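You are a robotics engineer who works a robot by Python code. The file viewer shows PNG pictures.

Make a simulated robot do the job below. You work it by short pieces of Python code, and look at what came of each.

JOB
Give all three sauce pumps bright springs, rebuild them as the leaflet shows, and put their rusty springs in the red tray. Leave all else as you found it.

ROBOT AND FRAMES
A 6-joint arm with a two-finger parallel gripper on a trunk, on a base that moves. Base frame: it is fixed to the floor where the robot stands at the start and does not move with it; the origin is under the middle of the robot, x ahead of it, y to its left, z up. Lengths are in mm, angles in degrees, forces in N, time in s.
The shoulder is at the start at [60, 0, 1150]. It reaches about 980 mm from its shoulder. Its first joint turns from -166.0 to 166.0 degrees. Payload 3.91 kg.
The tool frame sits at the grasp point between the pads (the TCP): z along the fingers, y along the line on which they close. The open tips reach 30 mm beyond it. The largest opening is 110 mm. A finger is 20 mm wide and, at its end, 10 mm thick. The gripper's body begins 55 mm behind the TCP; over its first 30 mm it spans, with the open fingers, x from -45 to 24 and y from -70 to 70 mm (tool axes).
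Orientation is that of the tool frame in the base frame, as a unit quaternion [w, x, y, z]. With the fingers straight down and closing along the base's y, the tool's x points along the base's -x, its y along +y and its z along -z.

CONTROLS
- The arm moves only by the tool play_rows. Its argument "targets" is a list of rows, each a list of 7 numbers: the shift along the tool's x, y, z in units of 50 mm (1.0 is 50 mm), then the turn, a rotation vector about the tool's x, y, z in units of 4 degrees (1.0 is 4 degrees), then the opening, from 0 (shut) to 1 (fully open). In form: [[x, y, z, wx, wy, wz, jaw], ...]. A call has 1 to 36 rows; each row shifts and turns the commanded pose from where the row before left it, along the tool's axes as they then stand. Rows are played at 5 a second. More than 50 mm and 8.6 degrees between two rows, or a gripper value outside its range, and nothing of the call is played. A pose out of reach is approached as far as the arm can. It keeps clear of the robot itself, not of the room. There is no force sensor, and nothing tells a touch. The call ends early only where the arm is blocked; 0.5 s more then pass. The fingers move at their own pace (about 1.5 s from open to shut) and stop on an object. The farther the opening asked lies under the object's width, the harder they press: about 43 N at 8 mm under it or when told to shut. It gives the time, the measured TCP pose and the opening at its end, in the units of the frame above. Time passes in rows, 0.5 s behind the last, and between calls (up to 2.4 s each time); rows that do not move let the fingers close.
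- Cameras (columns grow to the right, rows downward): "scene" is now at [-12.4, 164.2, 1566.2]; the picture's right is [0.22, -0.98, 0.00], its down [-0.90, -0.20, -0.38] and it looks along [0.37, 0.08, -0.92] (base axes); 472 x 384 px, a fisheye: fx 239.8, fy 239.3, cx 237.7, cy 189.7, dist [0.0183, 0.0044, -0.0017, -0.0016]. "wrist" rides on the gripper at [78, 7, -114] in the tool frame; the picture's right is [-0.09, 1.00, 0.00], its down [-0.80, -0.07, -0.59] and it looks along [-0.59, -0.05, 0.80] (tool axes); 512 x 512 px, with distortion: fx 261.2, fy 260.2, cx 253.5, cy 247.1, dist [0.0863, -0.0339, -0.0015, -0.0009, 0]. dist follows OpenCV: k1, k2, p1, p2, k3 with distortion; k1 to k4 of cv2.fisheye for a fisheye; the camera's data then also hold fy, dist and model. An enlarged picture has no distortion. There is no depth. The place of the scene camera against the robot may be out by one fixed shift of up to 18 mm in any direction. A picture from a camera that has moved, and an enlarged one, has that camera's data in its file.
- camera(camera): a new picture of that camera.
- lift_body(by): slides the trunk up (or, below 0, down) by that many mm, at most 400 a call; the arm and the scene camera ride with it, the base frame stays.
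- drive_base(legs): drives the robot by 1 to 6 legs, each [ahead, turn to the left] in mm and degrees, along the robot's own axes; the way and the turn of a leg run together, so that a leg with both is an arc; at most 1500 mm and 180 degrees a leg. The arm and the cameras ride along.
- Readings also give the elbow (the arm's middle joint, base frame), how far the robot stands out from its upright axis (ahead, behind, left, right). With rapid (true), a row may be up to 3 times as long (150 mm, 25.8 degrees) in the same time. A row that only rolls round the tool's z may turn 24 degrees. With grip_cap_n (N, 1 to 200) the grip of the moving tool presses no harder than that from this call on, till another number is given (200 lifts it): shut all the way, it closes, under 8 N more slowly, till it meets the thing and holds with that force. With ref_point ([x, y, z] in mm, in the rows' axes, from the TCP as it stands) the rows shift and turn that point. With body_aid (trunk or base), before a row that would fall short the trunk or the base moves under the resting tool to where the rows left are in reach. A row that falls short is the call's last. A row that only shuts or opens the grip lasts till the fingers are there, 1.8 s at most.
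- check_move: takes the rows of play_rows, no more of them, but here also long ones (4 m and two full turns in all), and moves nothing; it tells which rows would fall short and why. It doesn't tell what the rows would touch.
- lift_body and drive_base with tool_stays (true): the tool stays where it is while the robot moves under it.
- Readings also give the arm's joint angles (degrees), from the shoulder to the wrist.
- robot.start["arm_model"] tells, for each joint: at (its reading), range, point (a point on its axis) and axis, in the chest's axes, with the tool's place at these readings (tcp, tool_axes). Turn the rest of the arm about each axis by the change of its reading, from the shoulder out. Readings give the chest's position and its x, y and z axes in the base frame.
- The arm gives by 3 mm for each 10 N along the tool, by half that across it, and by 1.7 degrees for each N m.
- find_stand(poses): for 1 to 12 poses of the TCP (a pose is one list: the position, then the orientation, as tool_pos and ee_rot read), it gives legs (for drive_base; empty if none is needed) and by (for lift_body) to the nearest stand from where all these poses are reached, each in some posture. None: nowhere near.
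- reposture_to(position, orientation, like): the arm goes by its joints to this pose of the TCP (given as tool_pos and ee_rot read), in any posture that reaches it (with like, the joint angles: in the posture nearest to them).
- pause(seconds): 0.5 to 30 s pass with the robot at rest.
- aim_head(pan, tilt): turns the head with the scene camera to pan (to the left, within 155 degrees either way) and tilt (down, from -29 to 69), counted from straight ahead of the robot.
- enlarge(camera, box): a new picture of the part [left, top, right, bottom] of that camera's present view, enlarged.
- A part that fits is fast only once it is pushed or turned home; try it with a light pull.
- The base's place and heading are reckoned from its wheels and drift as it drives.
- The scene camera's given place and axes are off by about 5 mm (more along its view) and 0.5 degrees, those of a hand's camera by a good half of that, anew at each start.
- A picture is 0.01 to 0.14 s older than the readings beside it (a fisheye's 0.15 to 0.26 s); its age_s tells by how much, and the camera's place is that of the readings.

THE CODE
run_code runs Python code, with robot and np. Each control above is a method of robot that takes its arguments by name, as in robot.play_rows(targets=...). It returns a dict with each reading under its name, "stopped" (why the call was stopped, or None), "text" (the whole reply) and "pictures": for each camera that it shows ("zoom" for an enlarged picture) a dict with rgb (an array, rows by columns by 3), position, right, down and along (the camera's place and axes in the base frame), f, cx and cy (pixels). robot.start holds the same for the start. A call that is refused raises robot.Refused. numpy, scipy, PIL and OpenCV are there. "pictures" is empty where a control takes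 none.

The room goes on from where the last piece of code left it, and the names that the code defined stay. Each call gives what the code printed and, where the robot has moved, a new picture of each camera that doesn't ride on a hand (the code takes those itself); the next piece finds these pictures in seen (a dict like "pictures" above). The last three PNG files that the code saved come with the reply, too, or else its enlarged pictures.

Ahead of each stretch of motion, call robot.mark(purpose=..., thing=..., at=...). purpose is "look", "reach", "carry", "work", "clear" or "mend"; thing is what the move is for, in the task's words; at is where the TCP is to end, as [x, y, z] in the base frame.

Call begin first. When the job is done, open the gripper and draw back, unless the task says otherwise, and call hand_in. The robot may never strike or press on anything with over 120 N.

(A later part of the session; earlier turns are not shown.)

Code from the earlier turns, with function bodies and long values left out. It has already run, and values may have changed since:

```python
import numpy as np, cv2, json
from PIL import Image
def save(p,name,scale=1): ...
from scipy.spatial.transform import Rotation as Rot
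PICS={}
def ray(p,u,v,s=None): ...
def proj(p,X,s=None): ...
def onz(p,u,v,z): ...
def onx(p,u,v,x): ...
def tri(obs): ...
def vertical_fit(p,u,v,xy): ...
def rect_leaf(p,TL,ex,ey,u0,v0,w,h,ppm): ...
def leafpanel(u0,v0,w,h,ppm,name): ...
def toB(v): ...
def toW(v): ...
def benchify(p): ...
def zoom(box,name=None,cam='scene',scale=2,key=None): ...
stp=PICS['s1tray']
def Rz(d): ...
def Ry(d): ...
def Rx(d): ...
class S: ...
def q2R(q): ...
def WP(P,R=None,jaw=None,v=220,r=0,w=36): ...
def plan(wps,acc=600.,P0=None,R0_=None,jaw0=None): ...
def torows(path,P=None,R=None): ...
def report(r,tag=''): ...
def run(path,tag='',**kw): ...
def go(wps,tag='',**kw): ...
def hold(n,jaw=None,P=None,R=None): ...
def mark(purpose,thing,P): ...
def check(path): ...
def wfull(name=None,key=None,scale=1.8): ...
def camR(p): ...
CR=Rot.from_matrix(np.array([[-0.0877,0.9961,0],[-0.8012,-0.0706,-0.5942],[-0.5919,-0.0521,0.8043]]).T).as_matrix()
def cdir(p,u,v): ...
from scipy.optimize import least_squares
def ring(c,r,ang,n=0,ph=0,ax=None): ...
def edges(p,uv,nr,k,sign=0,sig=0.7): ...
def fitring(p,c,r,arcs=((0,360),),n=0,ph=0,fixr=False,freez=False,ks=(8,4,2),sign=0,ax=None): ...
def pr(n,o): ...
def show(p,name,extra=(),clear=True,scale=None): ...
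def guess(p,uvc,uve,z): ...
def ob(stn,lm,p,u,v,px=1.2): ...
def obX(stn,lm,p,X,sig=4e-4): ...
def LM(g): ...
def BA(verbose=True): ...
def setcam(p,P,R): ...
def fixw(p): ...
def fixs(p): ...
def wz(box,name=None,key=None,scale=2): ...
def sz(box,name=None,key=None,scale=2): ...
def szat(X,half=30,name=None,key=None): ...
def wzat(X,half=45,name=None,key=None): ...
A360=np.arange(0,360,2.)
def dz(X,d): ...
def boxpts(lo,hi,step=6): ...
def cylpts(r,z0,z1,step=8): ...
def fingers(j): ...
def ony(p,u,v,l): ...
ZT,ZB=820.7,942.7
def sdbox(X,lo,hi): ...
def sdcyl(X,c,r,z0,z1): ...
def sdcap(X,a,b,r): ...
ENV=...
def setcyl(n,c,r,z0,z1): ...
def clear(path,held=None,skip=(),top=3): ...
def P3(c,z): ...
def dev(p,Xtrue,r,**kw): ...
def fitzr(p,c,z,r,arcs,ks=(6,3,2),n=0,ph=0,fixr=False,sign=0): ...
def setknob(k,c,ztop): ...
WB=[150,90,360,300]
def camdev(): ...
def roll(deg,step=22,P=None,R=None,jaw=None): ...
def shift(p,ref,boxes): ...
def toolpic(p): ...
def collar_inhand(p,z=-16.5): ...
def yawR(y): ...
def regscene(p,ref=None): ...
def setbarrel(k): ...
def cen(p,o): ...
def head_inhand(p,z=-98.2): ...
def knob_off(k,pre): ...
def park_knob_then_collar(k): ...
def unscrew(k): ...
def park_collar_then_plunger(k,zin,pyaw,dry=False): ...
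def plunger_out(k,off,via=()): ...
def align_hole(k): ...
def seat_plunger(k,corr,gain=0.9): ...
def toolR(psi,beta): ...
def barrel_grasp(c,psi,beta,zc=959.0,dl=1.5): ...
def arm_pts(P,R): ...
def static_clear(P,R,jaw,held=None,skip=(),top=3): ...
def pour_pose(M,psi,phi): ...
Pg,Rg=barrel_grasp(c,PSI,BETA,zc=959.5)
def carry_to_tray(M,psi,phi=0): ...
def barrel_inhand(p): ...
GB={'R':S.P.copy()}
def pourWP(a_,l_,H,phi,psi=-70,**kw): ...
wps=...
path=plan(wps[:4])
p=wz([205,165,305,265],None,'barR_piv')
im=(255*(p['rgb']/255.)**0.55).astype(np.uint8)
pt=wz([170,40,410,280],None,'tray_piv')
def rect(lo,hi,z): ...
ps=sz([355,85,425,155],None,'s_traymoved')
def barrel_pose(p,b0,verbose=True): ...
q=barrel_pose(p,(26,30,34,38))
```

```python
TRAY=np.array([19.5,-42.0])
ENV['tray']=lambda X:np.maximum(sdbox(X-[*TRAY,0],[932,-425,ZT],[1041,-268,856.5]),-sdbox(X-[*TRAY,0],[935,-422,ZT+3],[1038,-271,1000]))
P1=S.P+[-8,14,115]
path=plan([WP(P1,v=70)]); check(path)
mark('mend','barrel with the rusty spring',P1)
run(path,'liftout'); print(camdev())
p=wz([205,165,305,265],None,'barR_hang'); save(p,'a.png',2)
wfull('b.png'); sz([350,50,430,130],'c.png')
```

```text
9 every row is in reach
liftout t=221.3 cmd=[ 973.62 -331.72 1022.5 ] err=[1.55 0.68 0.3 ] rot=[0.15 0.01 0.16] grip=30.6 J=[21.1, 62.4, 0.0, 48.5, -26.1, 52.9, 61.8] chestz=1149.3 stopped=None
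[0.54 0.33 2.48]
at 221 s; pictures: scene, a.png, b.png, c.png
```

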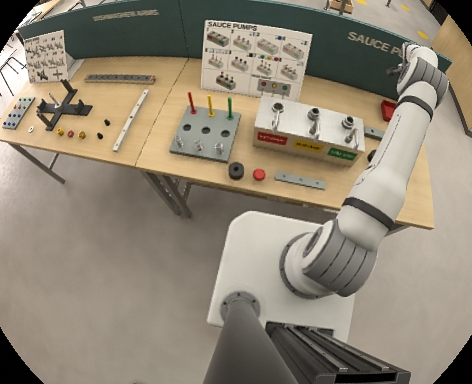

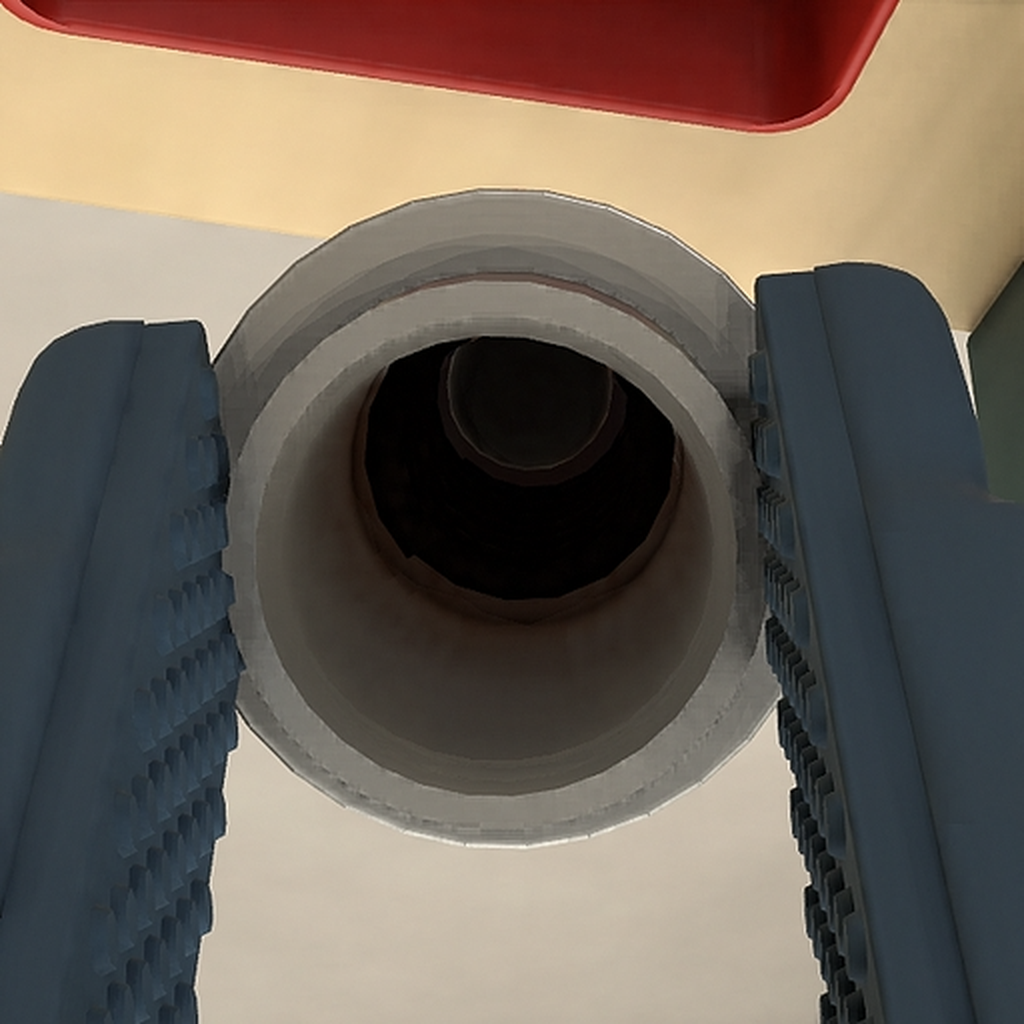

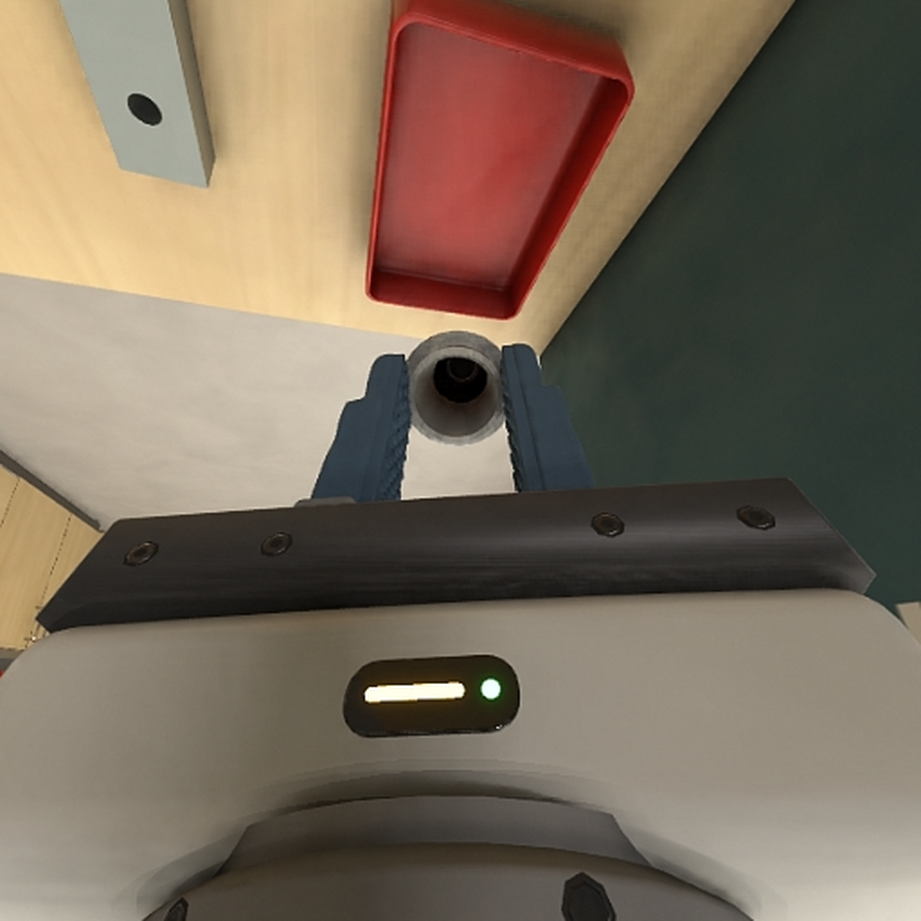

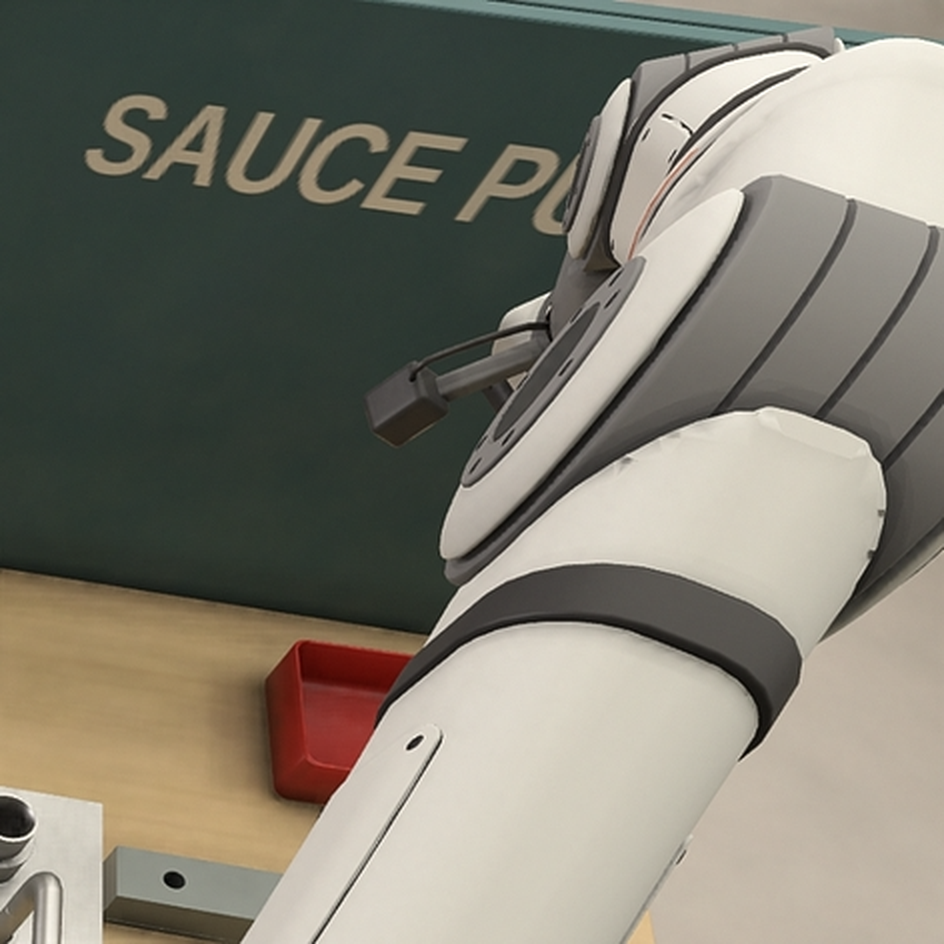

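```python
def barrel_angle(p,b,m,arcs=((-50,50),),it=3):
    for i in range(it):
        q=dict(p); q['draw']=[]; Rr=toolR(0,b); q['position']=Rr@S.cp; q['right'],q['down'],q['along']=(Rr@S.cr).T
        o=fitring(q,Rr@m,13.8,sign=0 if b<30 else 1,ks=(8,4,2),fixr=True,freez=True); m=Rr.T@o['c']
        f=fitring(q,o['c']-[0,0,15.2],20.5,arcs=arcs,ks=(10,4,2),fixr=True); d=f['c']-o['c']
        db=np.degrees((d[0]-0.15)/15.2); print('beta %.1f'%b,'mouth',m,'med %.2f %.2f'%(o['rms'],f['rms']),'flange-mouth',d); b+=db
    return q,b,m
q,bb,mm=barrel_angle(p,23,np.array([-2.7,0,20.2]),arcs=((130,230),)); show(q,'a.png')
def barrel_pts(b,m):
    Rr=toolR(0,b); return (np.concatenate([cylpts(16,0,-120),cylpts(20.6,-15.2,-18.7)])+Rr@m)@Rr
SPOT=np.array([895.,-125.])
Ru=toolR(-70,bb); Pu=P3(SPOT,ZT+120+14)-Ru@mm
path=plan([WP(Pu+[10,-25,35],toolR(-70,bb-3),r=25,w=32),WP(Pu,Ru,v=90)]); clear(path,(barrel_pts(bb,mm),31),top=4); check(path)
```

```text
beta 23.0 mouth [-2.31  0.03 20.54] med 0.23 0.23 flange-mouth [ -0.39   0.01 -15.2 ]
beta 21.0 mouth [-2.14  0.05 20.16] med 0.25 0.22 flange-mouth [  0.17   0.02 -15.2 ]
beta 21.0 mouth [-2.15  0.05 20.18] med 0.24 0.21 flange-mouth [  0.15   0.02 -15.2 ]
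rows 11 clear: [(('held', 'table'), np.float64(14.0), 10), (('held', 'tray'), np.float64(29.5), 3), (('held', 'block'), np.float64(43.4), 7), (('fing', 'box'), np.float64(64.7), 10)]
11 every row is in reach
at 221 s; pictures: scene, a.png
```

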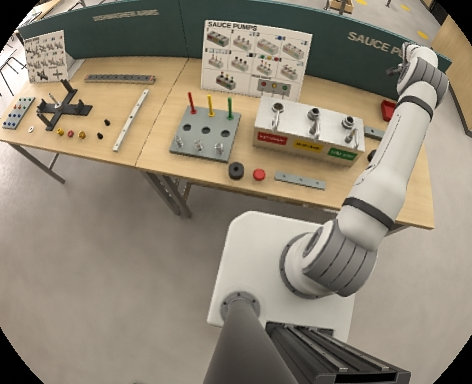

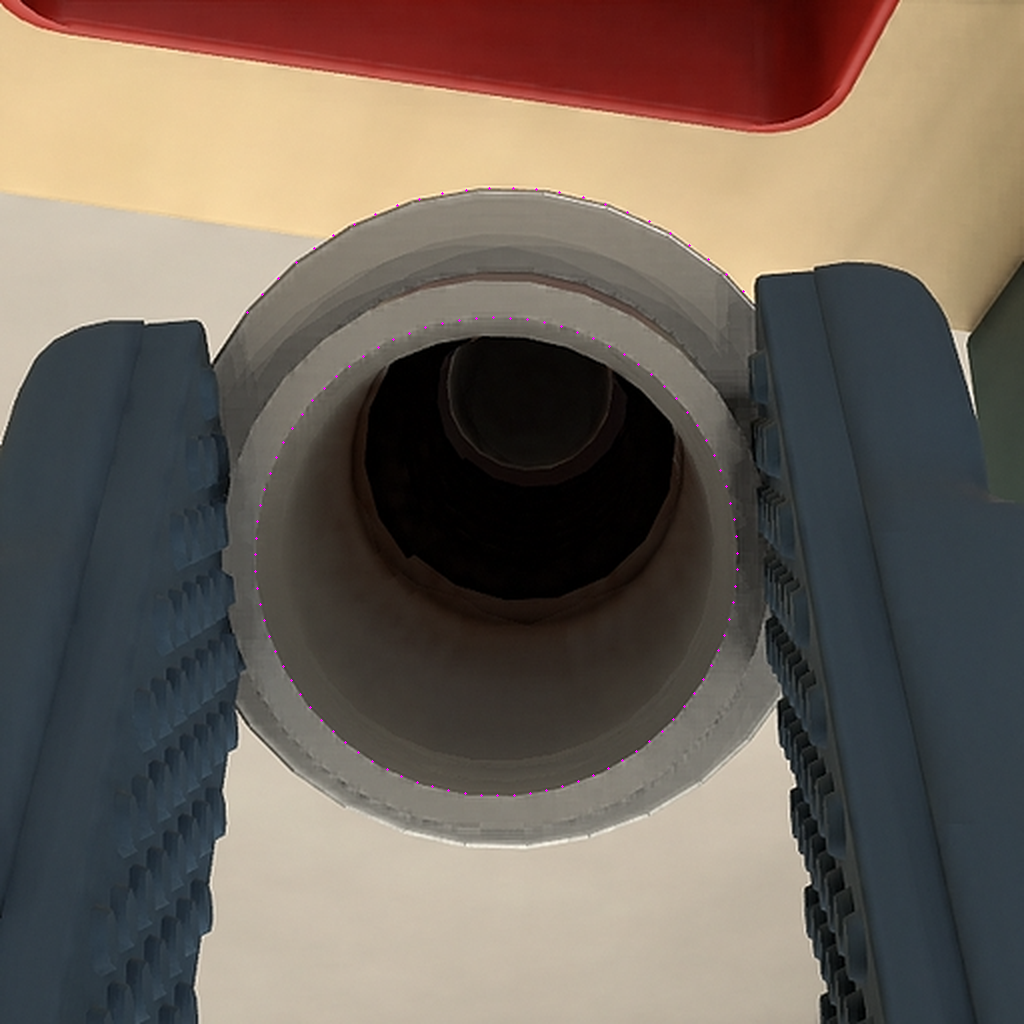

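```python
path=plan([WP(Pu+[10,-25,48],toolR(-70,bb-3),r=25,w=32),WP(Pu,Ru,v=90)])
mark('mend','barrel with the rusty spring',Pu-[0,0,14])
run(path,'upright'); print(camdev())
p=wz([205,165,305,265],None); q,bb,mm=barrel_angle(p,bb,mm,arcs=((130,230),)); show(q,'a.png')
ps=regscene(szat(P3(SPOT,900),32,None)); Mw=S.P+S.R@mm; show(ps,'b.png',[ring(Mw,15.8,A360),ring(Mw-[0,0,120],15.8,A360)])
```

```text
upright t=224.4 cmd=[ 896.74 -129.94  974.3 ] err=[-0.45 -0.54  0.8 ] rot=[ 0.12 -0.09  0.49] grip=30.6 J=[18.5, 58.7, 0.0, 62.4, 17.2, 73.0, 44.2] chestz=1149.3 stopped=None
[-1.01 -0.91  1.91]
beta 21.0 mouth [-2.18  0.05 20.23] med 0.23 0.48 flange-mouth [  0.24   0.23 -15.2 ]
beta 21.4 mouth [-2.2   0.04 20.28] med 0.24 0.48 flange-mouth [  0.16   0.22 -15.2 ]
beta 21.4 mouth [-2.2   0.04 20.29] med 0.24 0.54 flange-mouth [  0.15   0.22 -15.2 ]
at 224 s; pictures: scene, a.png, b.png
```

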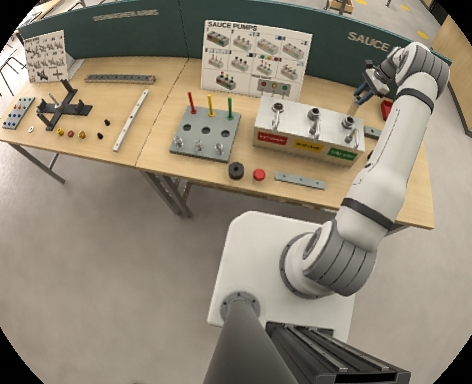

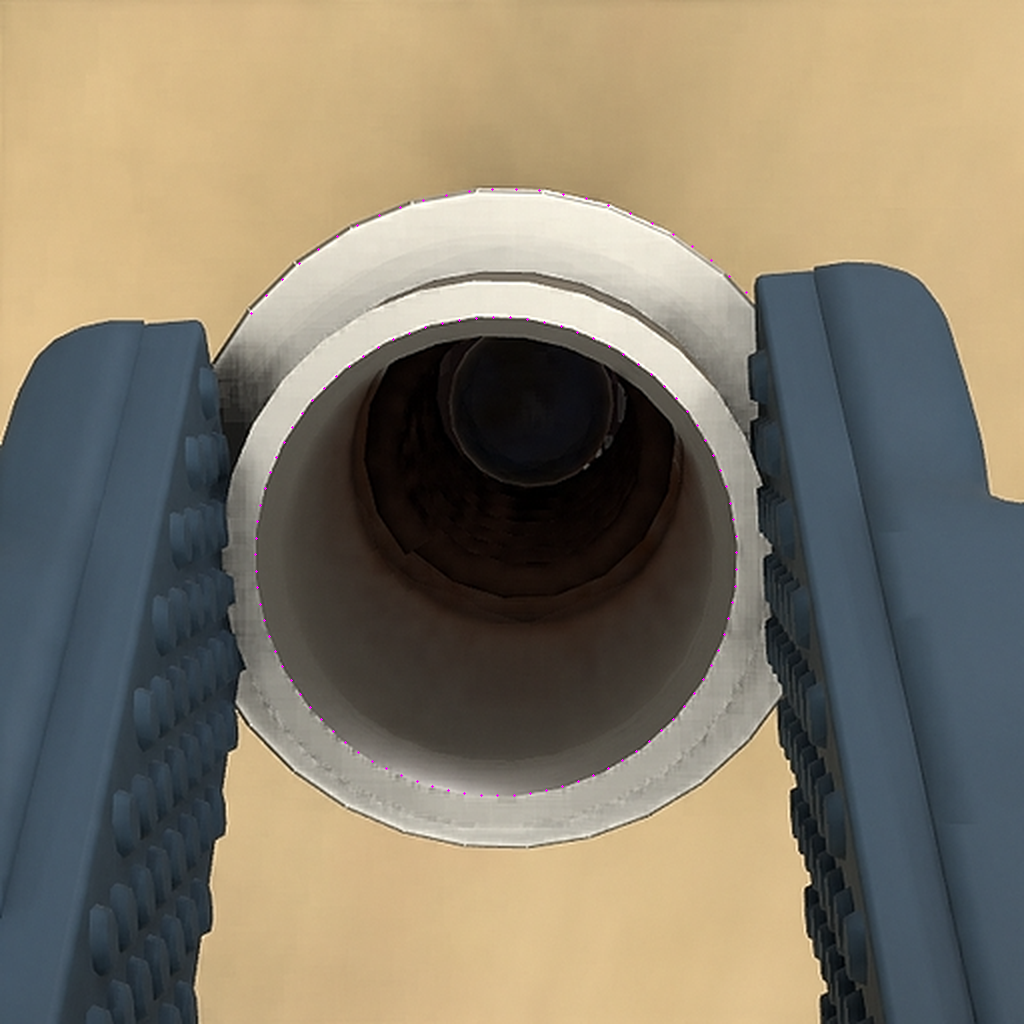

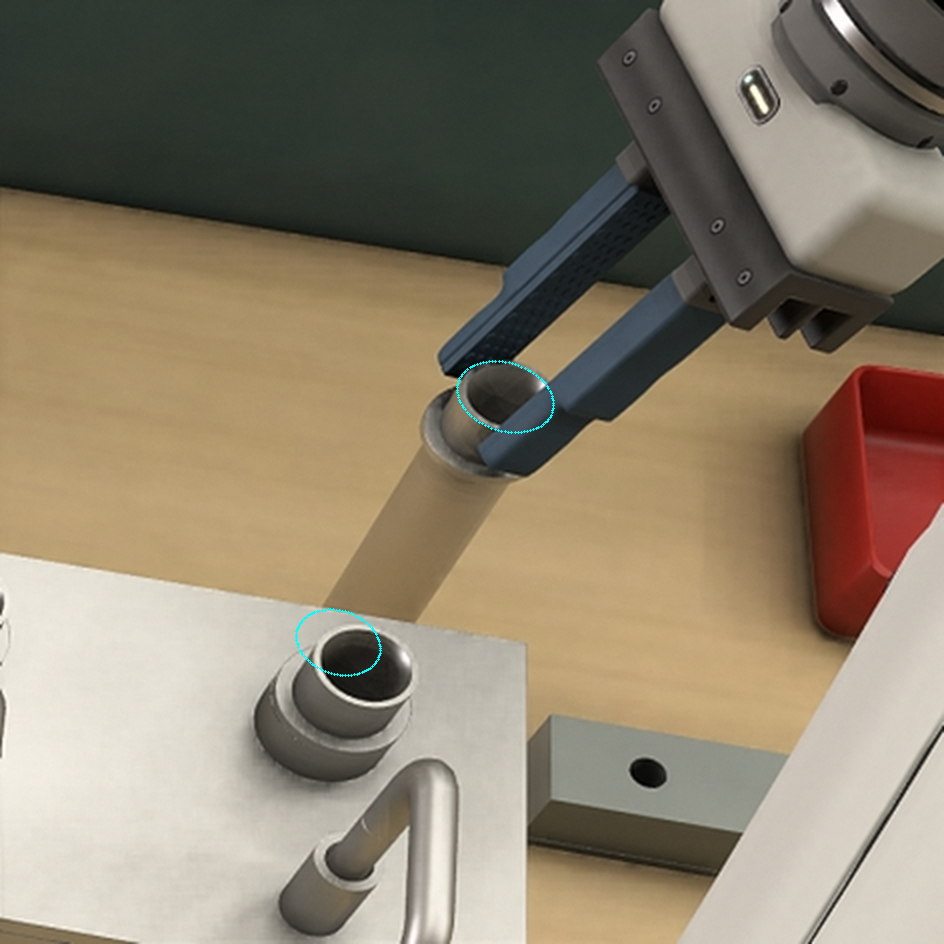

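```python
def fitcyl(p,Mw,R,b,r=15.8,span=(28,95),ks=(8,4,2),draw=True):
    """outline fit of the held barrel: x = (sideways shift across the view, angle beta in the hand)"""
    x=np.array([0.,b,r]); ts=np.linspace(*span,40)
    def f(x):
        ax=R@np.array([np.sin(np.radians(x[1])),0,-np.cos(np.radians(x[1]))]); n=np.cross(ax,Mw-p['position']); n/=np.linalg.norm(n)
        C=Mw+n*x[0]-ts[:,None]*ax; return np.concatenate([proj(p,C+n*x[2],1),proj(p,C-n*x[2],1)]),n,ax
    for k in ks:
        uv,n,ax=f(x); t=uv[39]-uv[0]; t/=np.linalg.norm(t); nr=np.tile([t[1],-t[0]],(80,1)); E,ok=edges(p,uv,nr,k)
        s=least_squares(lambda y:((f(y)[0]-E)*nr).sum(1)[ok],x,loss='cauchy',f_scale=.5); x=s.x
    uv,n,ax=f(x)
    if draw: p.setdefault('draw',[]).append(uv)
    print('outline: shift %.2f beta %.2f r %.2f med %.2f ok %.2f'%(*x,np.median(abs(s.fun)),ok.mean()),'n',n); return x,n,ax
x,n,ax=fitcyl(ps,Mw,S.R,23,span=(30,95))
pr_=PICS['s_barR_up']; pr_['draw']=[]; fitcyl(pr_,GB['R']+[0,0,132]+Rg@np.array([1.02,0,23.07]),Rg,62,span=(30,112))
b1=x[1]; assert 20<b1<26
Ru=toolR(-70,b1); Pu=P3(SPOT,ZT+120-1.5)-Ru@mm
go([WP(Pu+[0,0,7],Ru,v=25,r=2),WP(Pu-[0,0,1],v=18)],'stand'); print(camdev())
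p=wz([205,165,305,265],'a.png'); ps=regscene(szat(P3(SPOT,900),32,None)); fitcyl(ps,S.P+S.R@mm,S.R,b1,span=(28,85)); show(ps,'b.png')
```

```text
outline: shift -0.94 beta 22.80 r 15.95 med 0.01 ok 1.00 n [ 0.38  0.92 -0.02]
outline: shift -1.60 beta 61.32 r 16.11 med 0.24 ok 0.97 n [0.03 1.   0.01]
stand t=225.8 cmd=[ 896.96 -130.5   957.76] err=[ 0.04 -0.58  1.44] rot=[0.01 0.17 0.32] grip=30.6 J=[18.8, 61.1, 0.0, 60.5, 18.2, 74.0, 43.6] chestz=1149.3 stopped=None
[ 1.64 -1.64  1.52]
outline: shift -0.04 beta 22.48 r 15.95 med 0.01 ok 0.97 n [0.4  0.91 0.  ]
at 226 s; pictures: scene, a.png, b.png
```

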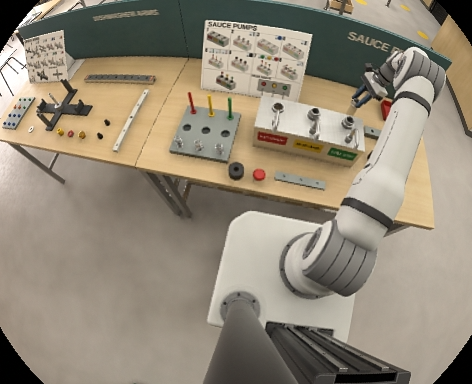

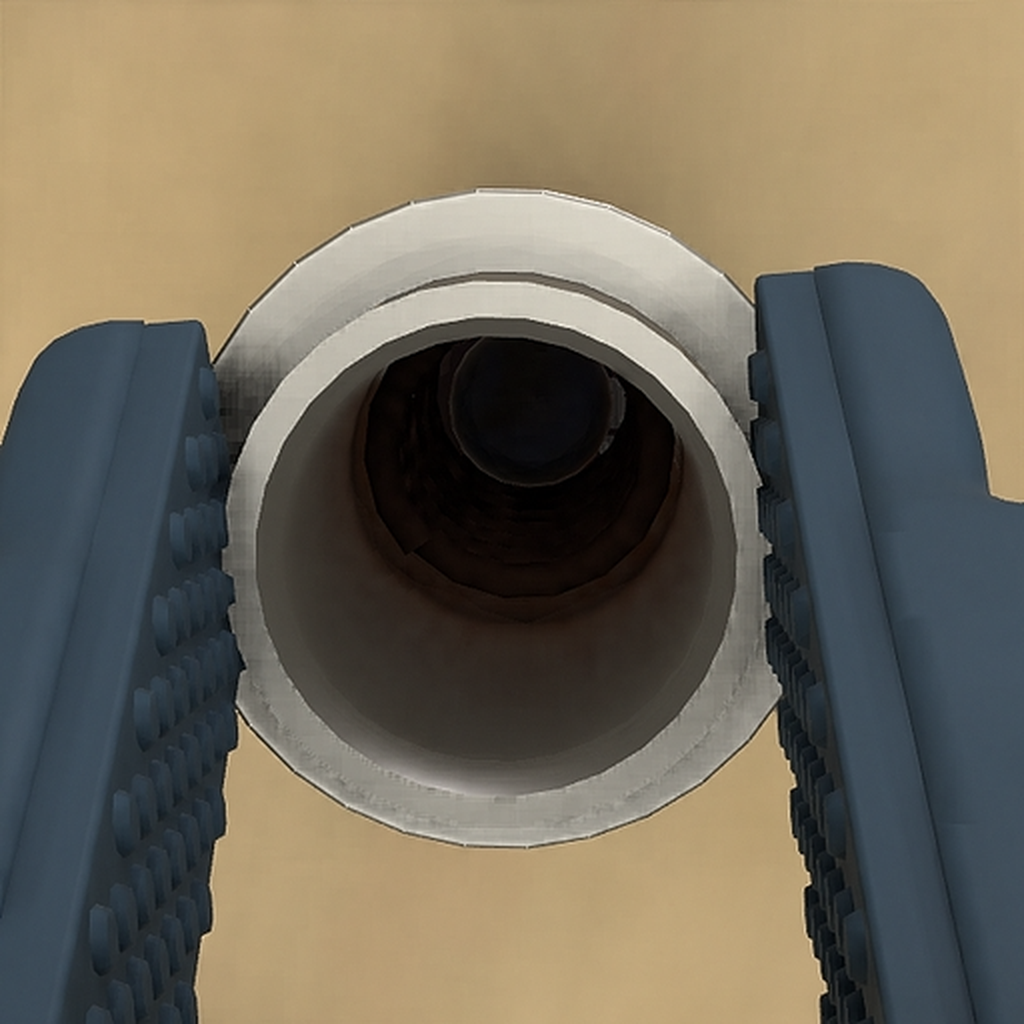

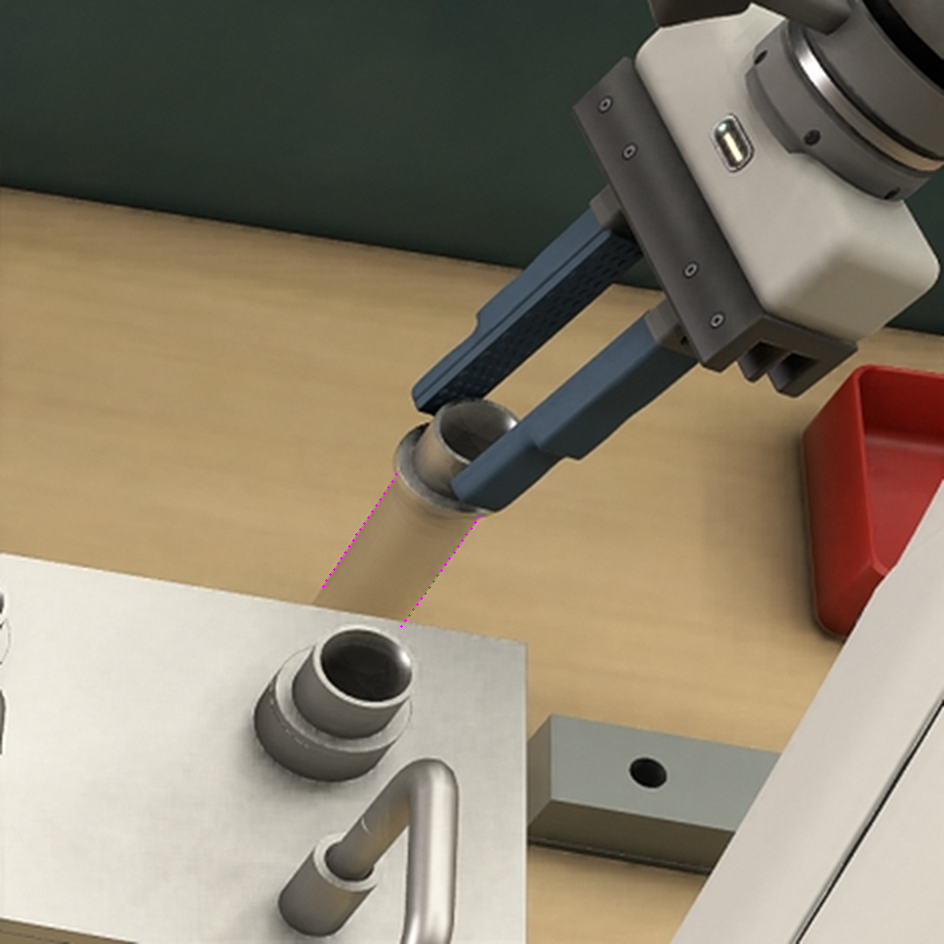

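```python
mark('mend','barrel with the rusty spring',S.P); run(hold(1,52),'release')
p=wz([205,165,305,265],None); o=fitring(p,P3(SPOT,ZT+120),13.8,sign=1,ks=(14,6,3),fixr=True,freez=True); pr('standing',o); STAND=o['c'].copy(); show(p,'a.png')
ENV['barrelR']=lambda X: np.minimum(sdcyl(X,STAND,16,ZT,ZT+120),sdcyl(X,STAND,20.6,ZT+101,ZT+105))
Rt=toolR(1.2,-28); Pt=np.array([1000,-311.8,842.])-Rt@np.array([0,0,30.])
path=plan([WP(S.P+[0,0,45],v=120,r=20),WP([960,-270,985],toolR(-20,-10),jaw=30,r=45,w=41),WP(Pt+[0,0,48],Rt,r=10,w=41)]); clear(path,top=4); check(path)
print(static_clear(Pt,Rt,30),static_clear(Pt+[-19.5,42,0],Rt,3,skip=['tray']))
```

```text
release t=226.6 cmd=[ 896.96 -130.5   957.76] err=[0.02 0.13 1.64] rot=[0.01 0.17 0.32] grip=51.8 J=[18.8, 61.1, 0.0, 60.5, 18.2, 74.1, 43.6] chestz=1149.4 stopped=None
standing [ 894.44 -124.73  936.3 ] r=13.80 ph=0.0 med=0.22 ok=1.00
rows 14 clear: [(('fing', 'barrelR'), np.float64(9.6), 0), (('fing', 'tray'), np.float64(28.8), 13), (('fing', 'box'), np.float64(54.4), 0), (('fing', 'table'), np.float64(64.6), 13)]
14 every row is in reach
([(12.8, 'fing', 'tray'), (16.6, 'fing', 'table'), (50.3, 'body', 'tray')], 721, 37) ([(16.6, 'fing', 'table'), (62.5, 'body', 'barrelR'), (67.9, 'cam', 'block')], 685, 30)
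at 227 s; pictures: scene, a.png
```

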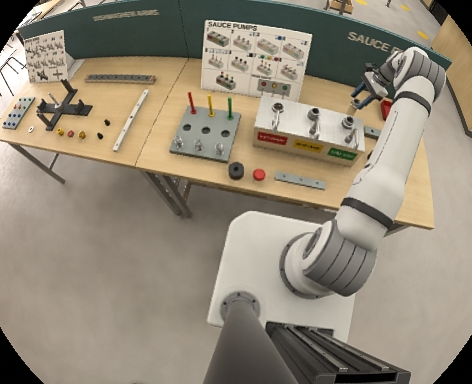

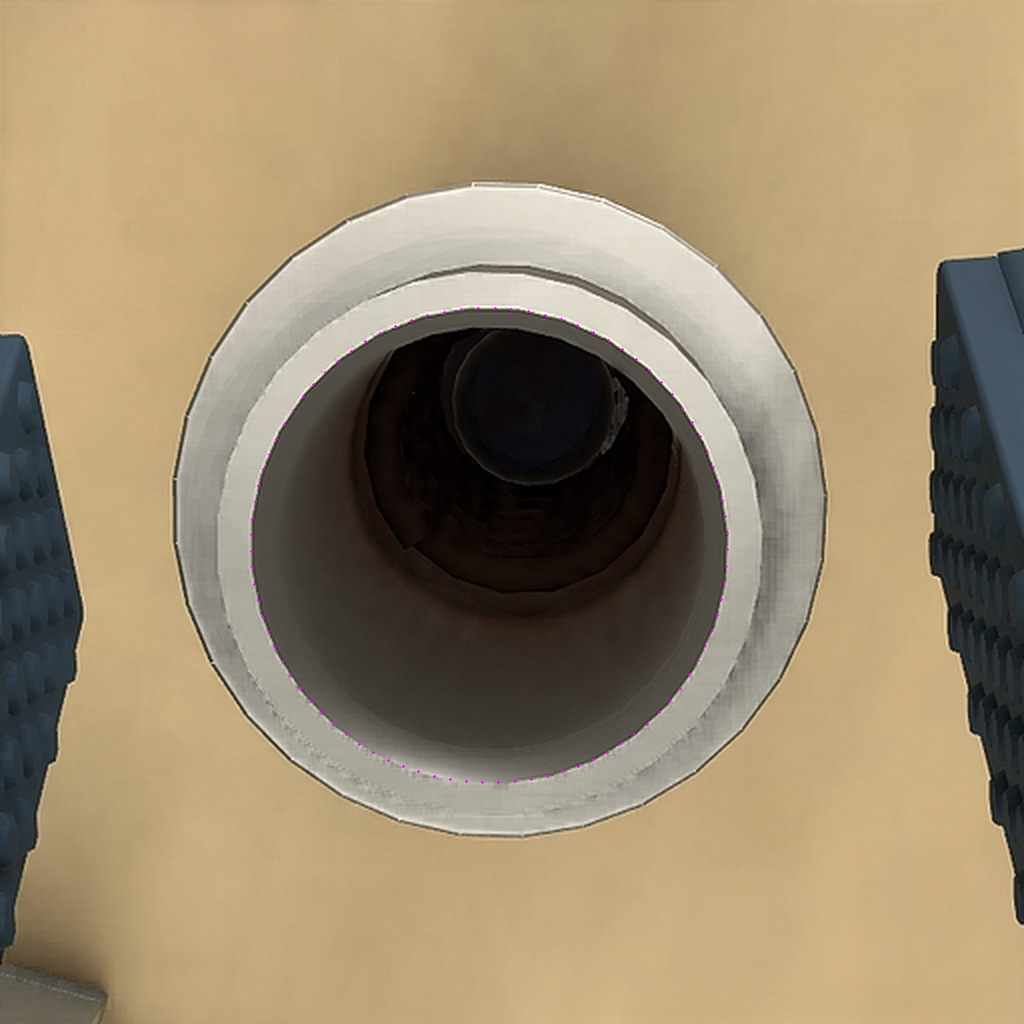

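```python
mark('mend','red tray',Pt); run(path,'overTray'); print(camdev())
pt=wz([110,60,400,300],None,'tray_over'); show(pt,'a.png',[rect((932+19.5,-425-42),(1041+19.5,-268-42),856.5)])
```

```text
overTray t=230.0 cmd=[ 985.92 -312.09  916.49] err=[ 0.91 -0.86  1.51] rot=[ 0.18 -0.17  0.24] grip=29.6 J=[28.1, 67.3, 0.0, 55.8, 24.2, 34.3, -46.6] chestz=1149.3 stopped=None
[-0.36 -0.14  2.39]
at 230 s; pictures: scene, a.png
```

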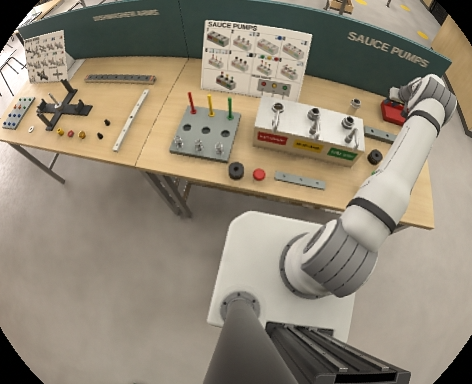

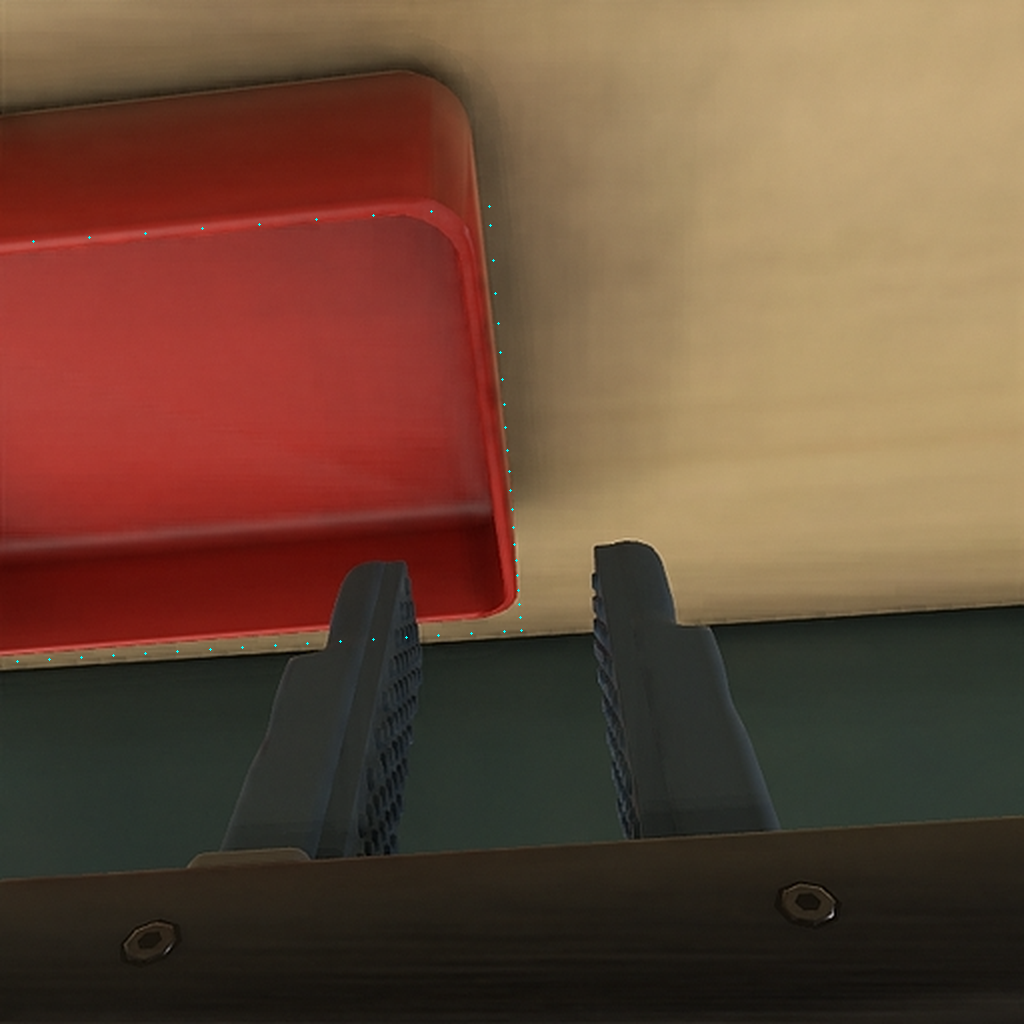

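```python
print(onz(pt,484,330,856.5),onz(pt,508,580,856.5))
Pt=Pt+[0,-0.8,0]
path=plan([WP(Pt,v=90)]); path+=hold(1,0,Pt)
run(path,'pinch')
P1=Pt+[-19.3,42.8,0]; mark('mend','red tray',P1)
go([WP(P1,toolR(0.3,-28),v=45)],'slide')
run(hold(1,30),'release')
TRAY[:]=0
pt=wz([110,60,400,300],None,'tray_back'); show(pt,'a.png',[rect((932,-425),(1041,-268),856.5)])
ps=regscene(sz([355,85,425,155],'b.png'))
```

```text
[ 972.13 -312.21  856.5 ] [1039.67 -312.04  856.5 ]
pinch t=232.0 cmd=[ 985.92 -312.89  868.49] err=[2.   0.12 3.11] rot=[ 0.18 -0.17  0.24] grip=1.9 J=[28.1, 72.2, 0.0, 53.2, 25.6, 32.3, -48.3] chestz=1149.3 stopped=None
slide t=233.6 cmd=[ 966.62 -270.09  868.49] err=[ 0.39 -1.8   3.01] rot=[-0.02 -0.1   0.5 ] grip=1.9 J=[25.7, 66.3, 0.0, 66.6, 30.0, 24.5, -51.3] chestz=1149.4 stopped=None
release t=234.3 cmd=[ 966.62 -270.09  868.49] err=[ 0.03 -0.84  1.71] rot=[-0.04  0.04  0.5 ] grip=30.0 J=[25.6, 66.3, 0.0, 66.8, 30.2, 24.3, -51.4] chestz=1149.3 stopped=None
at 234 s; pictures: scene, a.png, b.png
```

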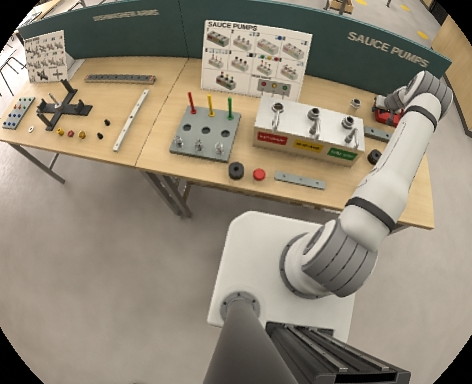

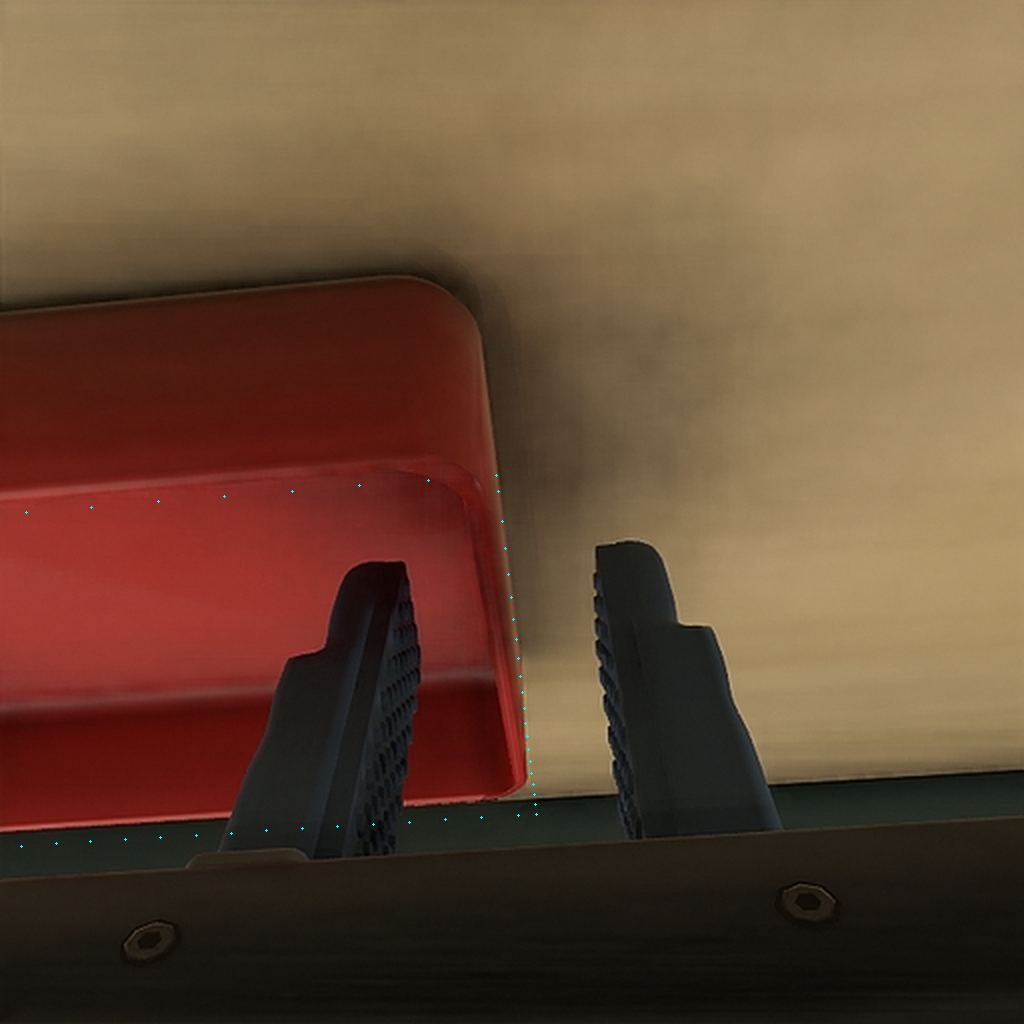

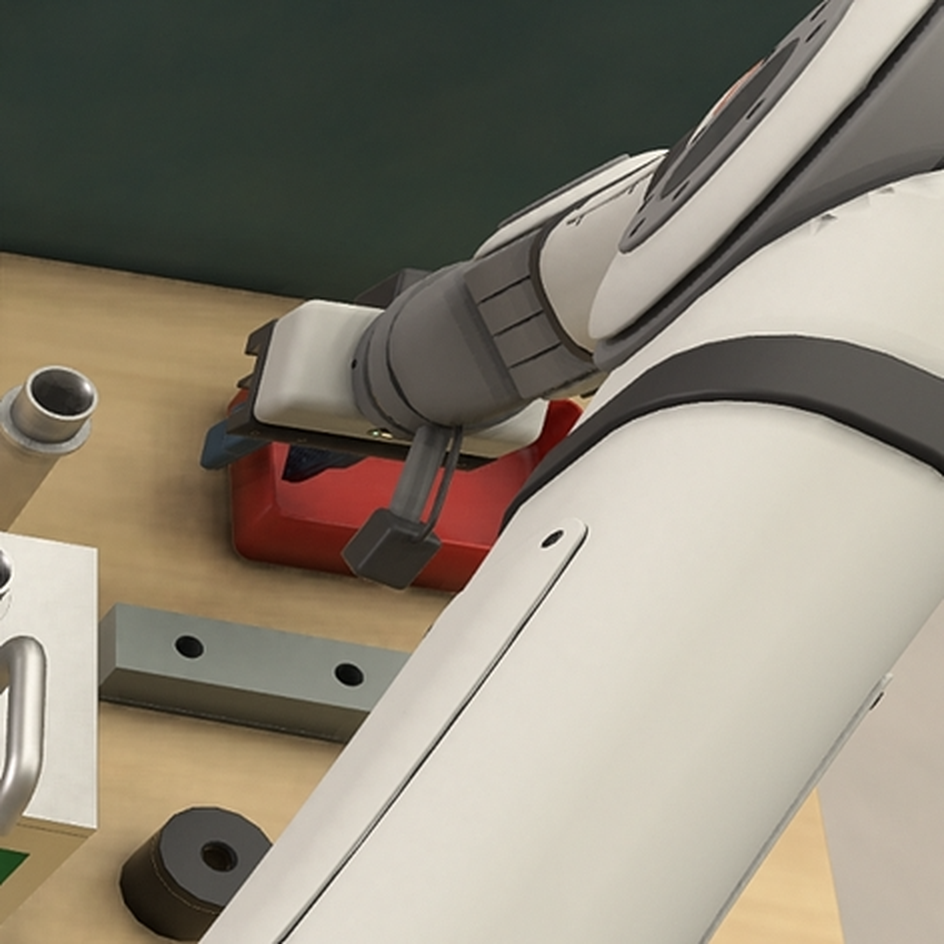

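```python
BETA=64; DL=8.5
def neck_pose(M,psi,gap):
    """M: mouth centre; the fingers' low corner DL beyond the axis, gap above the flange"""
    return barrel_grasp(M,psi,BETA,zc=M[2]-15.2+gap,dl=DL)
Pg,Rg=neck_pose(STAND,-90,4)
MOUTH=neck_pose(STAND,-90,0)[1].T@(STAND-neck_pose(STAND,-90,0)[0]); print(MOUTH)
path=plan([WP(S.P+[-10,0,50],v=140,r=25),WP([930,-215,985],toolR(-55,22),jaw=48,r=50,w=41),WP(Pg+[0,-8,26],toolR(-87,61),r=12,w=41),WP(Pg,Rg,v=60)]); clear(path,top=5); check(path)
```

```text
[-0.06  0.   15.7 ]
rows 21 clear: [(('fing', 'barrelR'), np.float64(4.1), 20), (('fing', 'tray'), np.float64(12.9), 0), (('fing', 'table'), np.float64(25.7), 0), (('fing', 'box'), np.float64(52.9), 20), (('body', 'barrelR'), np.float64(56.1), 20)]
21 every row is in reach
at 234 s; pictures: scene
```

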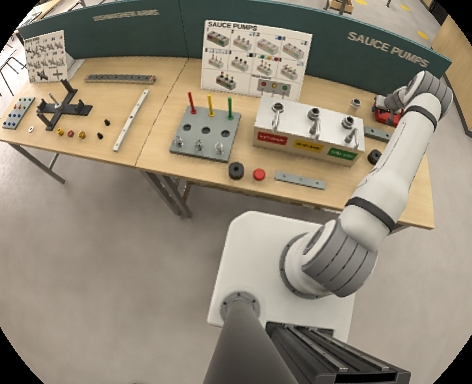

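```python
mark('reach','barrel of the ketchup pump',Pg); run(path,'atBarrel'); print(camdev())
WB2=[185,150,325,290]
def see_mouth(M):
    p=wz(WB2); o=fitring(p,M,13.8,sign=1,ks=(14,6,3),fixr=True,freez=True); pr('mouth',o)
    f=fitring(p,o['c']-[0,0,15.2],20.5,arcs=((S.psi-70,S.psi+70),),ks=(5,2),fixr=True,sign=-1); pr('flange',f); show(p,'a.png'); return o['c']
S.psi=-90; Mseen=see_mouth(STAND)
regscene(szat(P3(SPOT,930),26,'b.png'))
```

```text
atBarrel t=239.0 cmd=[ 894.44 -138.81  947.24] err=[ 0.81 -3.39 -0.64] rot=[-0.72 -0.56  1.43] grip=48.0 J=[28.5, 75.8, 0.0, 47.6, 51.6, 96.8, 46.4] chestz=1149.5 stopped=None
[ 1.31 -2.89  1.58]
mouth [ 893.41 -119.22  930.58] r=13.80 ph=0.0 med=0.91 ok=0.68
flange [ 893.74 -118.25  915.38] r=20.50 ph=0.0 med=0.44 ok=0.69
at 239 s; pictures: scene, a.png, b.png
```

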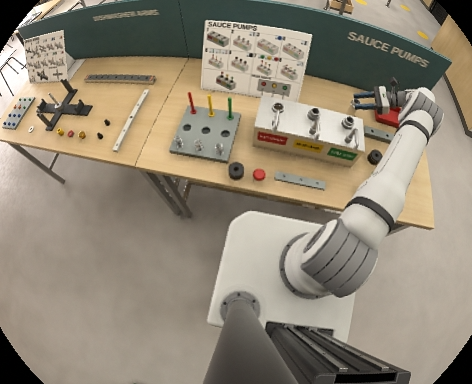

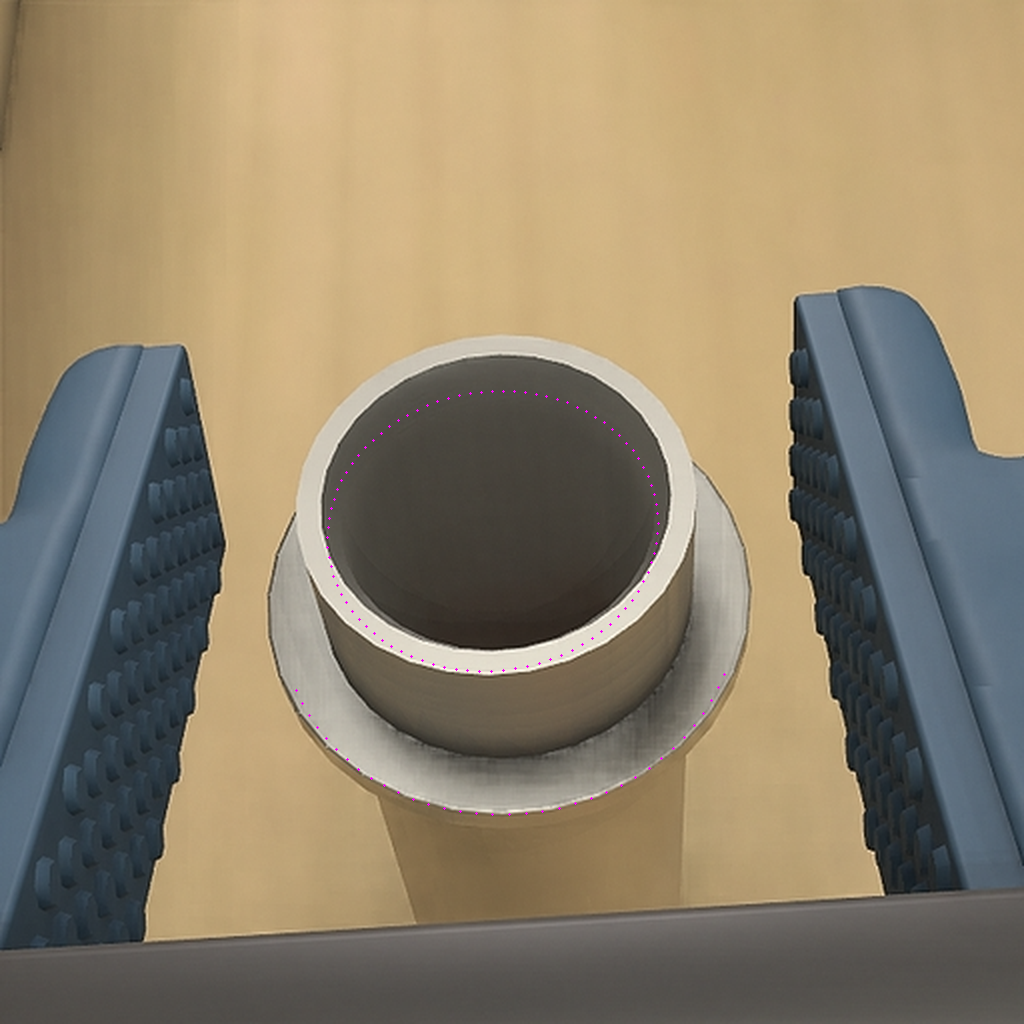

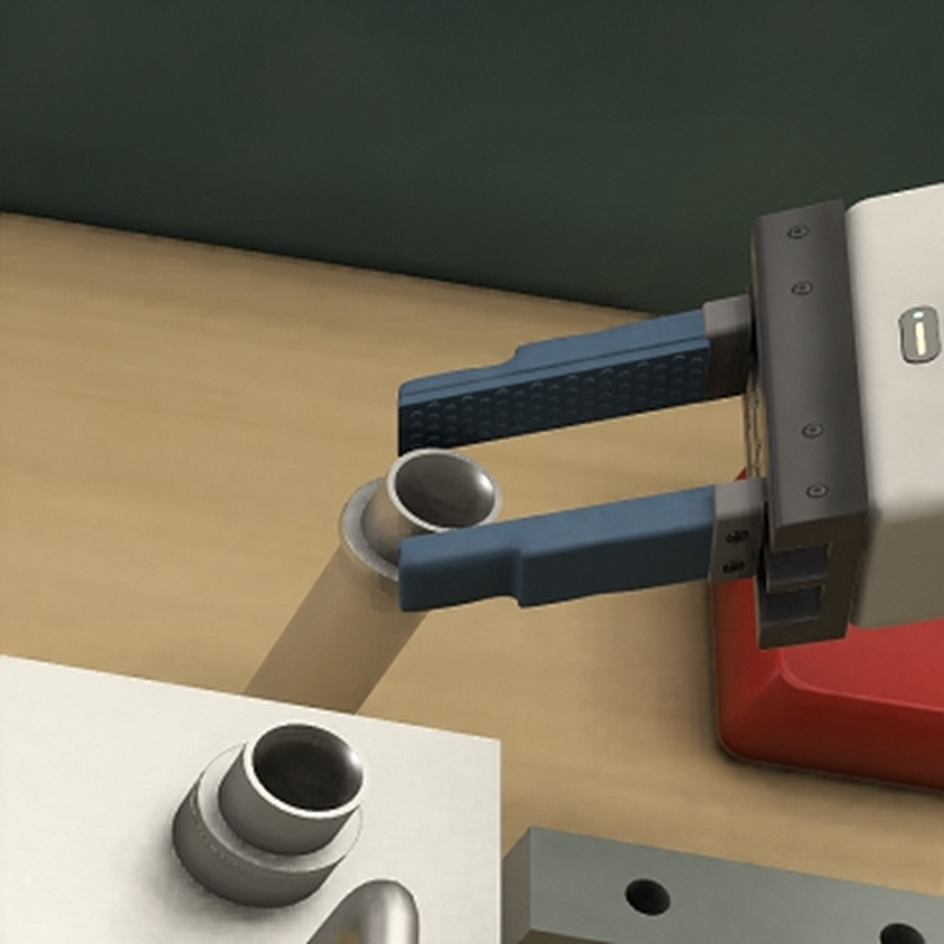

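```python
p=wz(WB2); Rraw=p['raw'][1]@CR.T; print(p['raw'][0]-S.P-S.R@np.array([78.4,5.8,-113.4]),np.degrees(Rot.from_matrix(Rraw@S.R.T).as_rotvec()))
o=fitring(p,onz(p,495,501,936),13.8,sign=1,ks=(6,3),fixr=True,freez=True); pr('mouth',o)
f=fitring(p,o['c']-[0,0,15.2],20.5,arcs=((S.psi-70,S.psi+70),),ks=(5,2),fixr=True,sign=-1); pr('flange',f); show(p,'a.png')
r=robot.check_move(targets=[[0,0,0,0,0,0,48/110]]); print(r['text'])
for l_ in S.log[-8:]: print(l_[0],l_[3]-l_[1],np.degrees(Rot.from_matrix(l_[4]@l_[2].T).as_rotvec()))
print(S.last['text'])
```

```text
[ 1.31 -2.89  1.58] [-0.69 -0.57  1.28]
mouth [ 894.24 -122.11  939.14] r=13.80 ph=0.0 med=0.24 ok=1.00
flange [ 894.24 -121.95  923.94] r=20.50 ph=0.0 med=0.27 ok=1.00
every row is in reach
upright [-0.45 -0.54  0.8 ] [ 0.12 -0.09  0.49]
stand [ 0.04 -0.58  1.44] [0.01 0.17 0.32]
release [0.02 0.13 1.64] [0.01 0.17 0.32]
overTray [ 0.91 -0.86  1.51] [ 0.18 -0.17  0.24]
pinch [2.   0.12 3.11] [ 0.18 -0.17  0.24]
slide [ 0.39 -1.8   3.01] [-0.02 -0.1   0.5 ]
release [ 0.03 -0.84  1.71] [-0.04  0.04  0.5 ]
atBarrel [ 0.81 -3.39 -0.64] [-0.72 -0.56  1.43]
clock: 239.0
tool_pos: [861.0, -283.5, 946.6]
ee_rot: [-0.342, 0.64, 0.562, 0.398]
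grip_width: 48.0
joint angles: [28.5, 75.8, 0.0, 47.6, 51.6, 96.8, 46.4]
elbow: [573.5, -264.4, 1210.7]
joints allow a turn about the tool's z of: [120.0, -210.0]
trunk travel left (down, up): [-575.0, 35.0]
robot x, y, heading: [199.5, -11.4, -9.1]
stands out: [754.0, 260.0, 263.0, 406.0]
chest position: [197.9, -12.5, 1149.5]
chest axes: [[0.9875, -0.1574, -0.0001], [0.1574, 0.9875, 0.0], [0.0001, 0.0, 1.0]]
head pan, tilt: [12.5, 67.6]
at 239 s; pictures: scene, a.png
```

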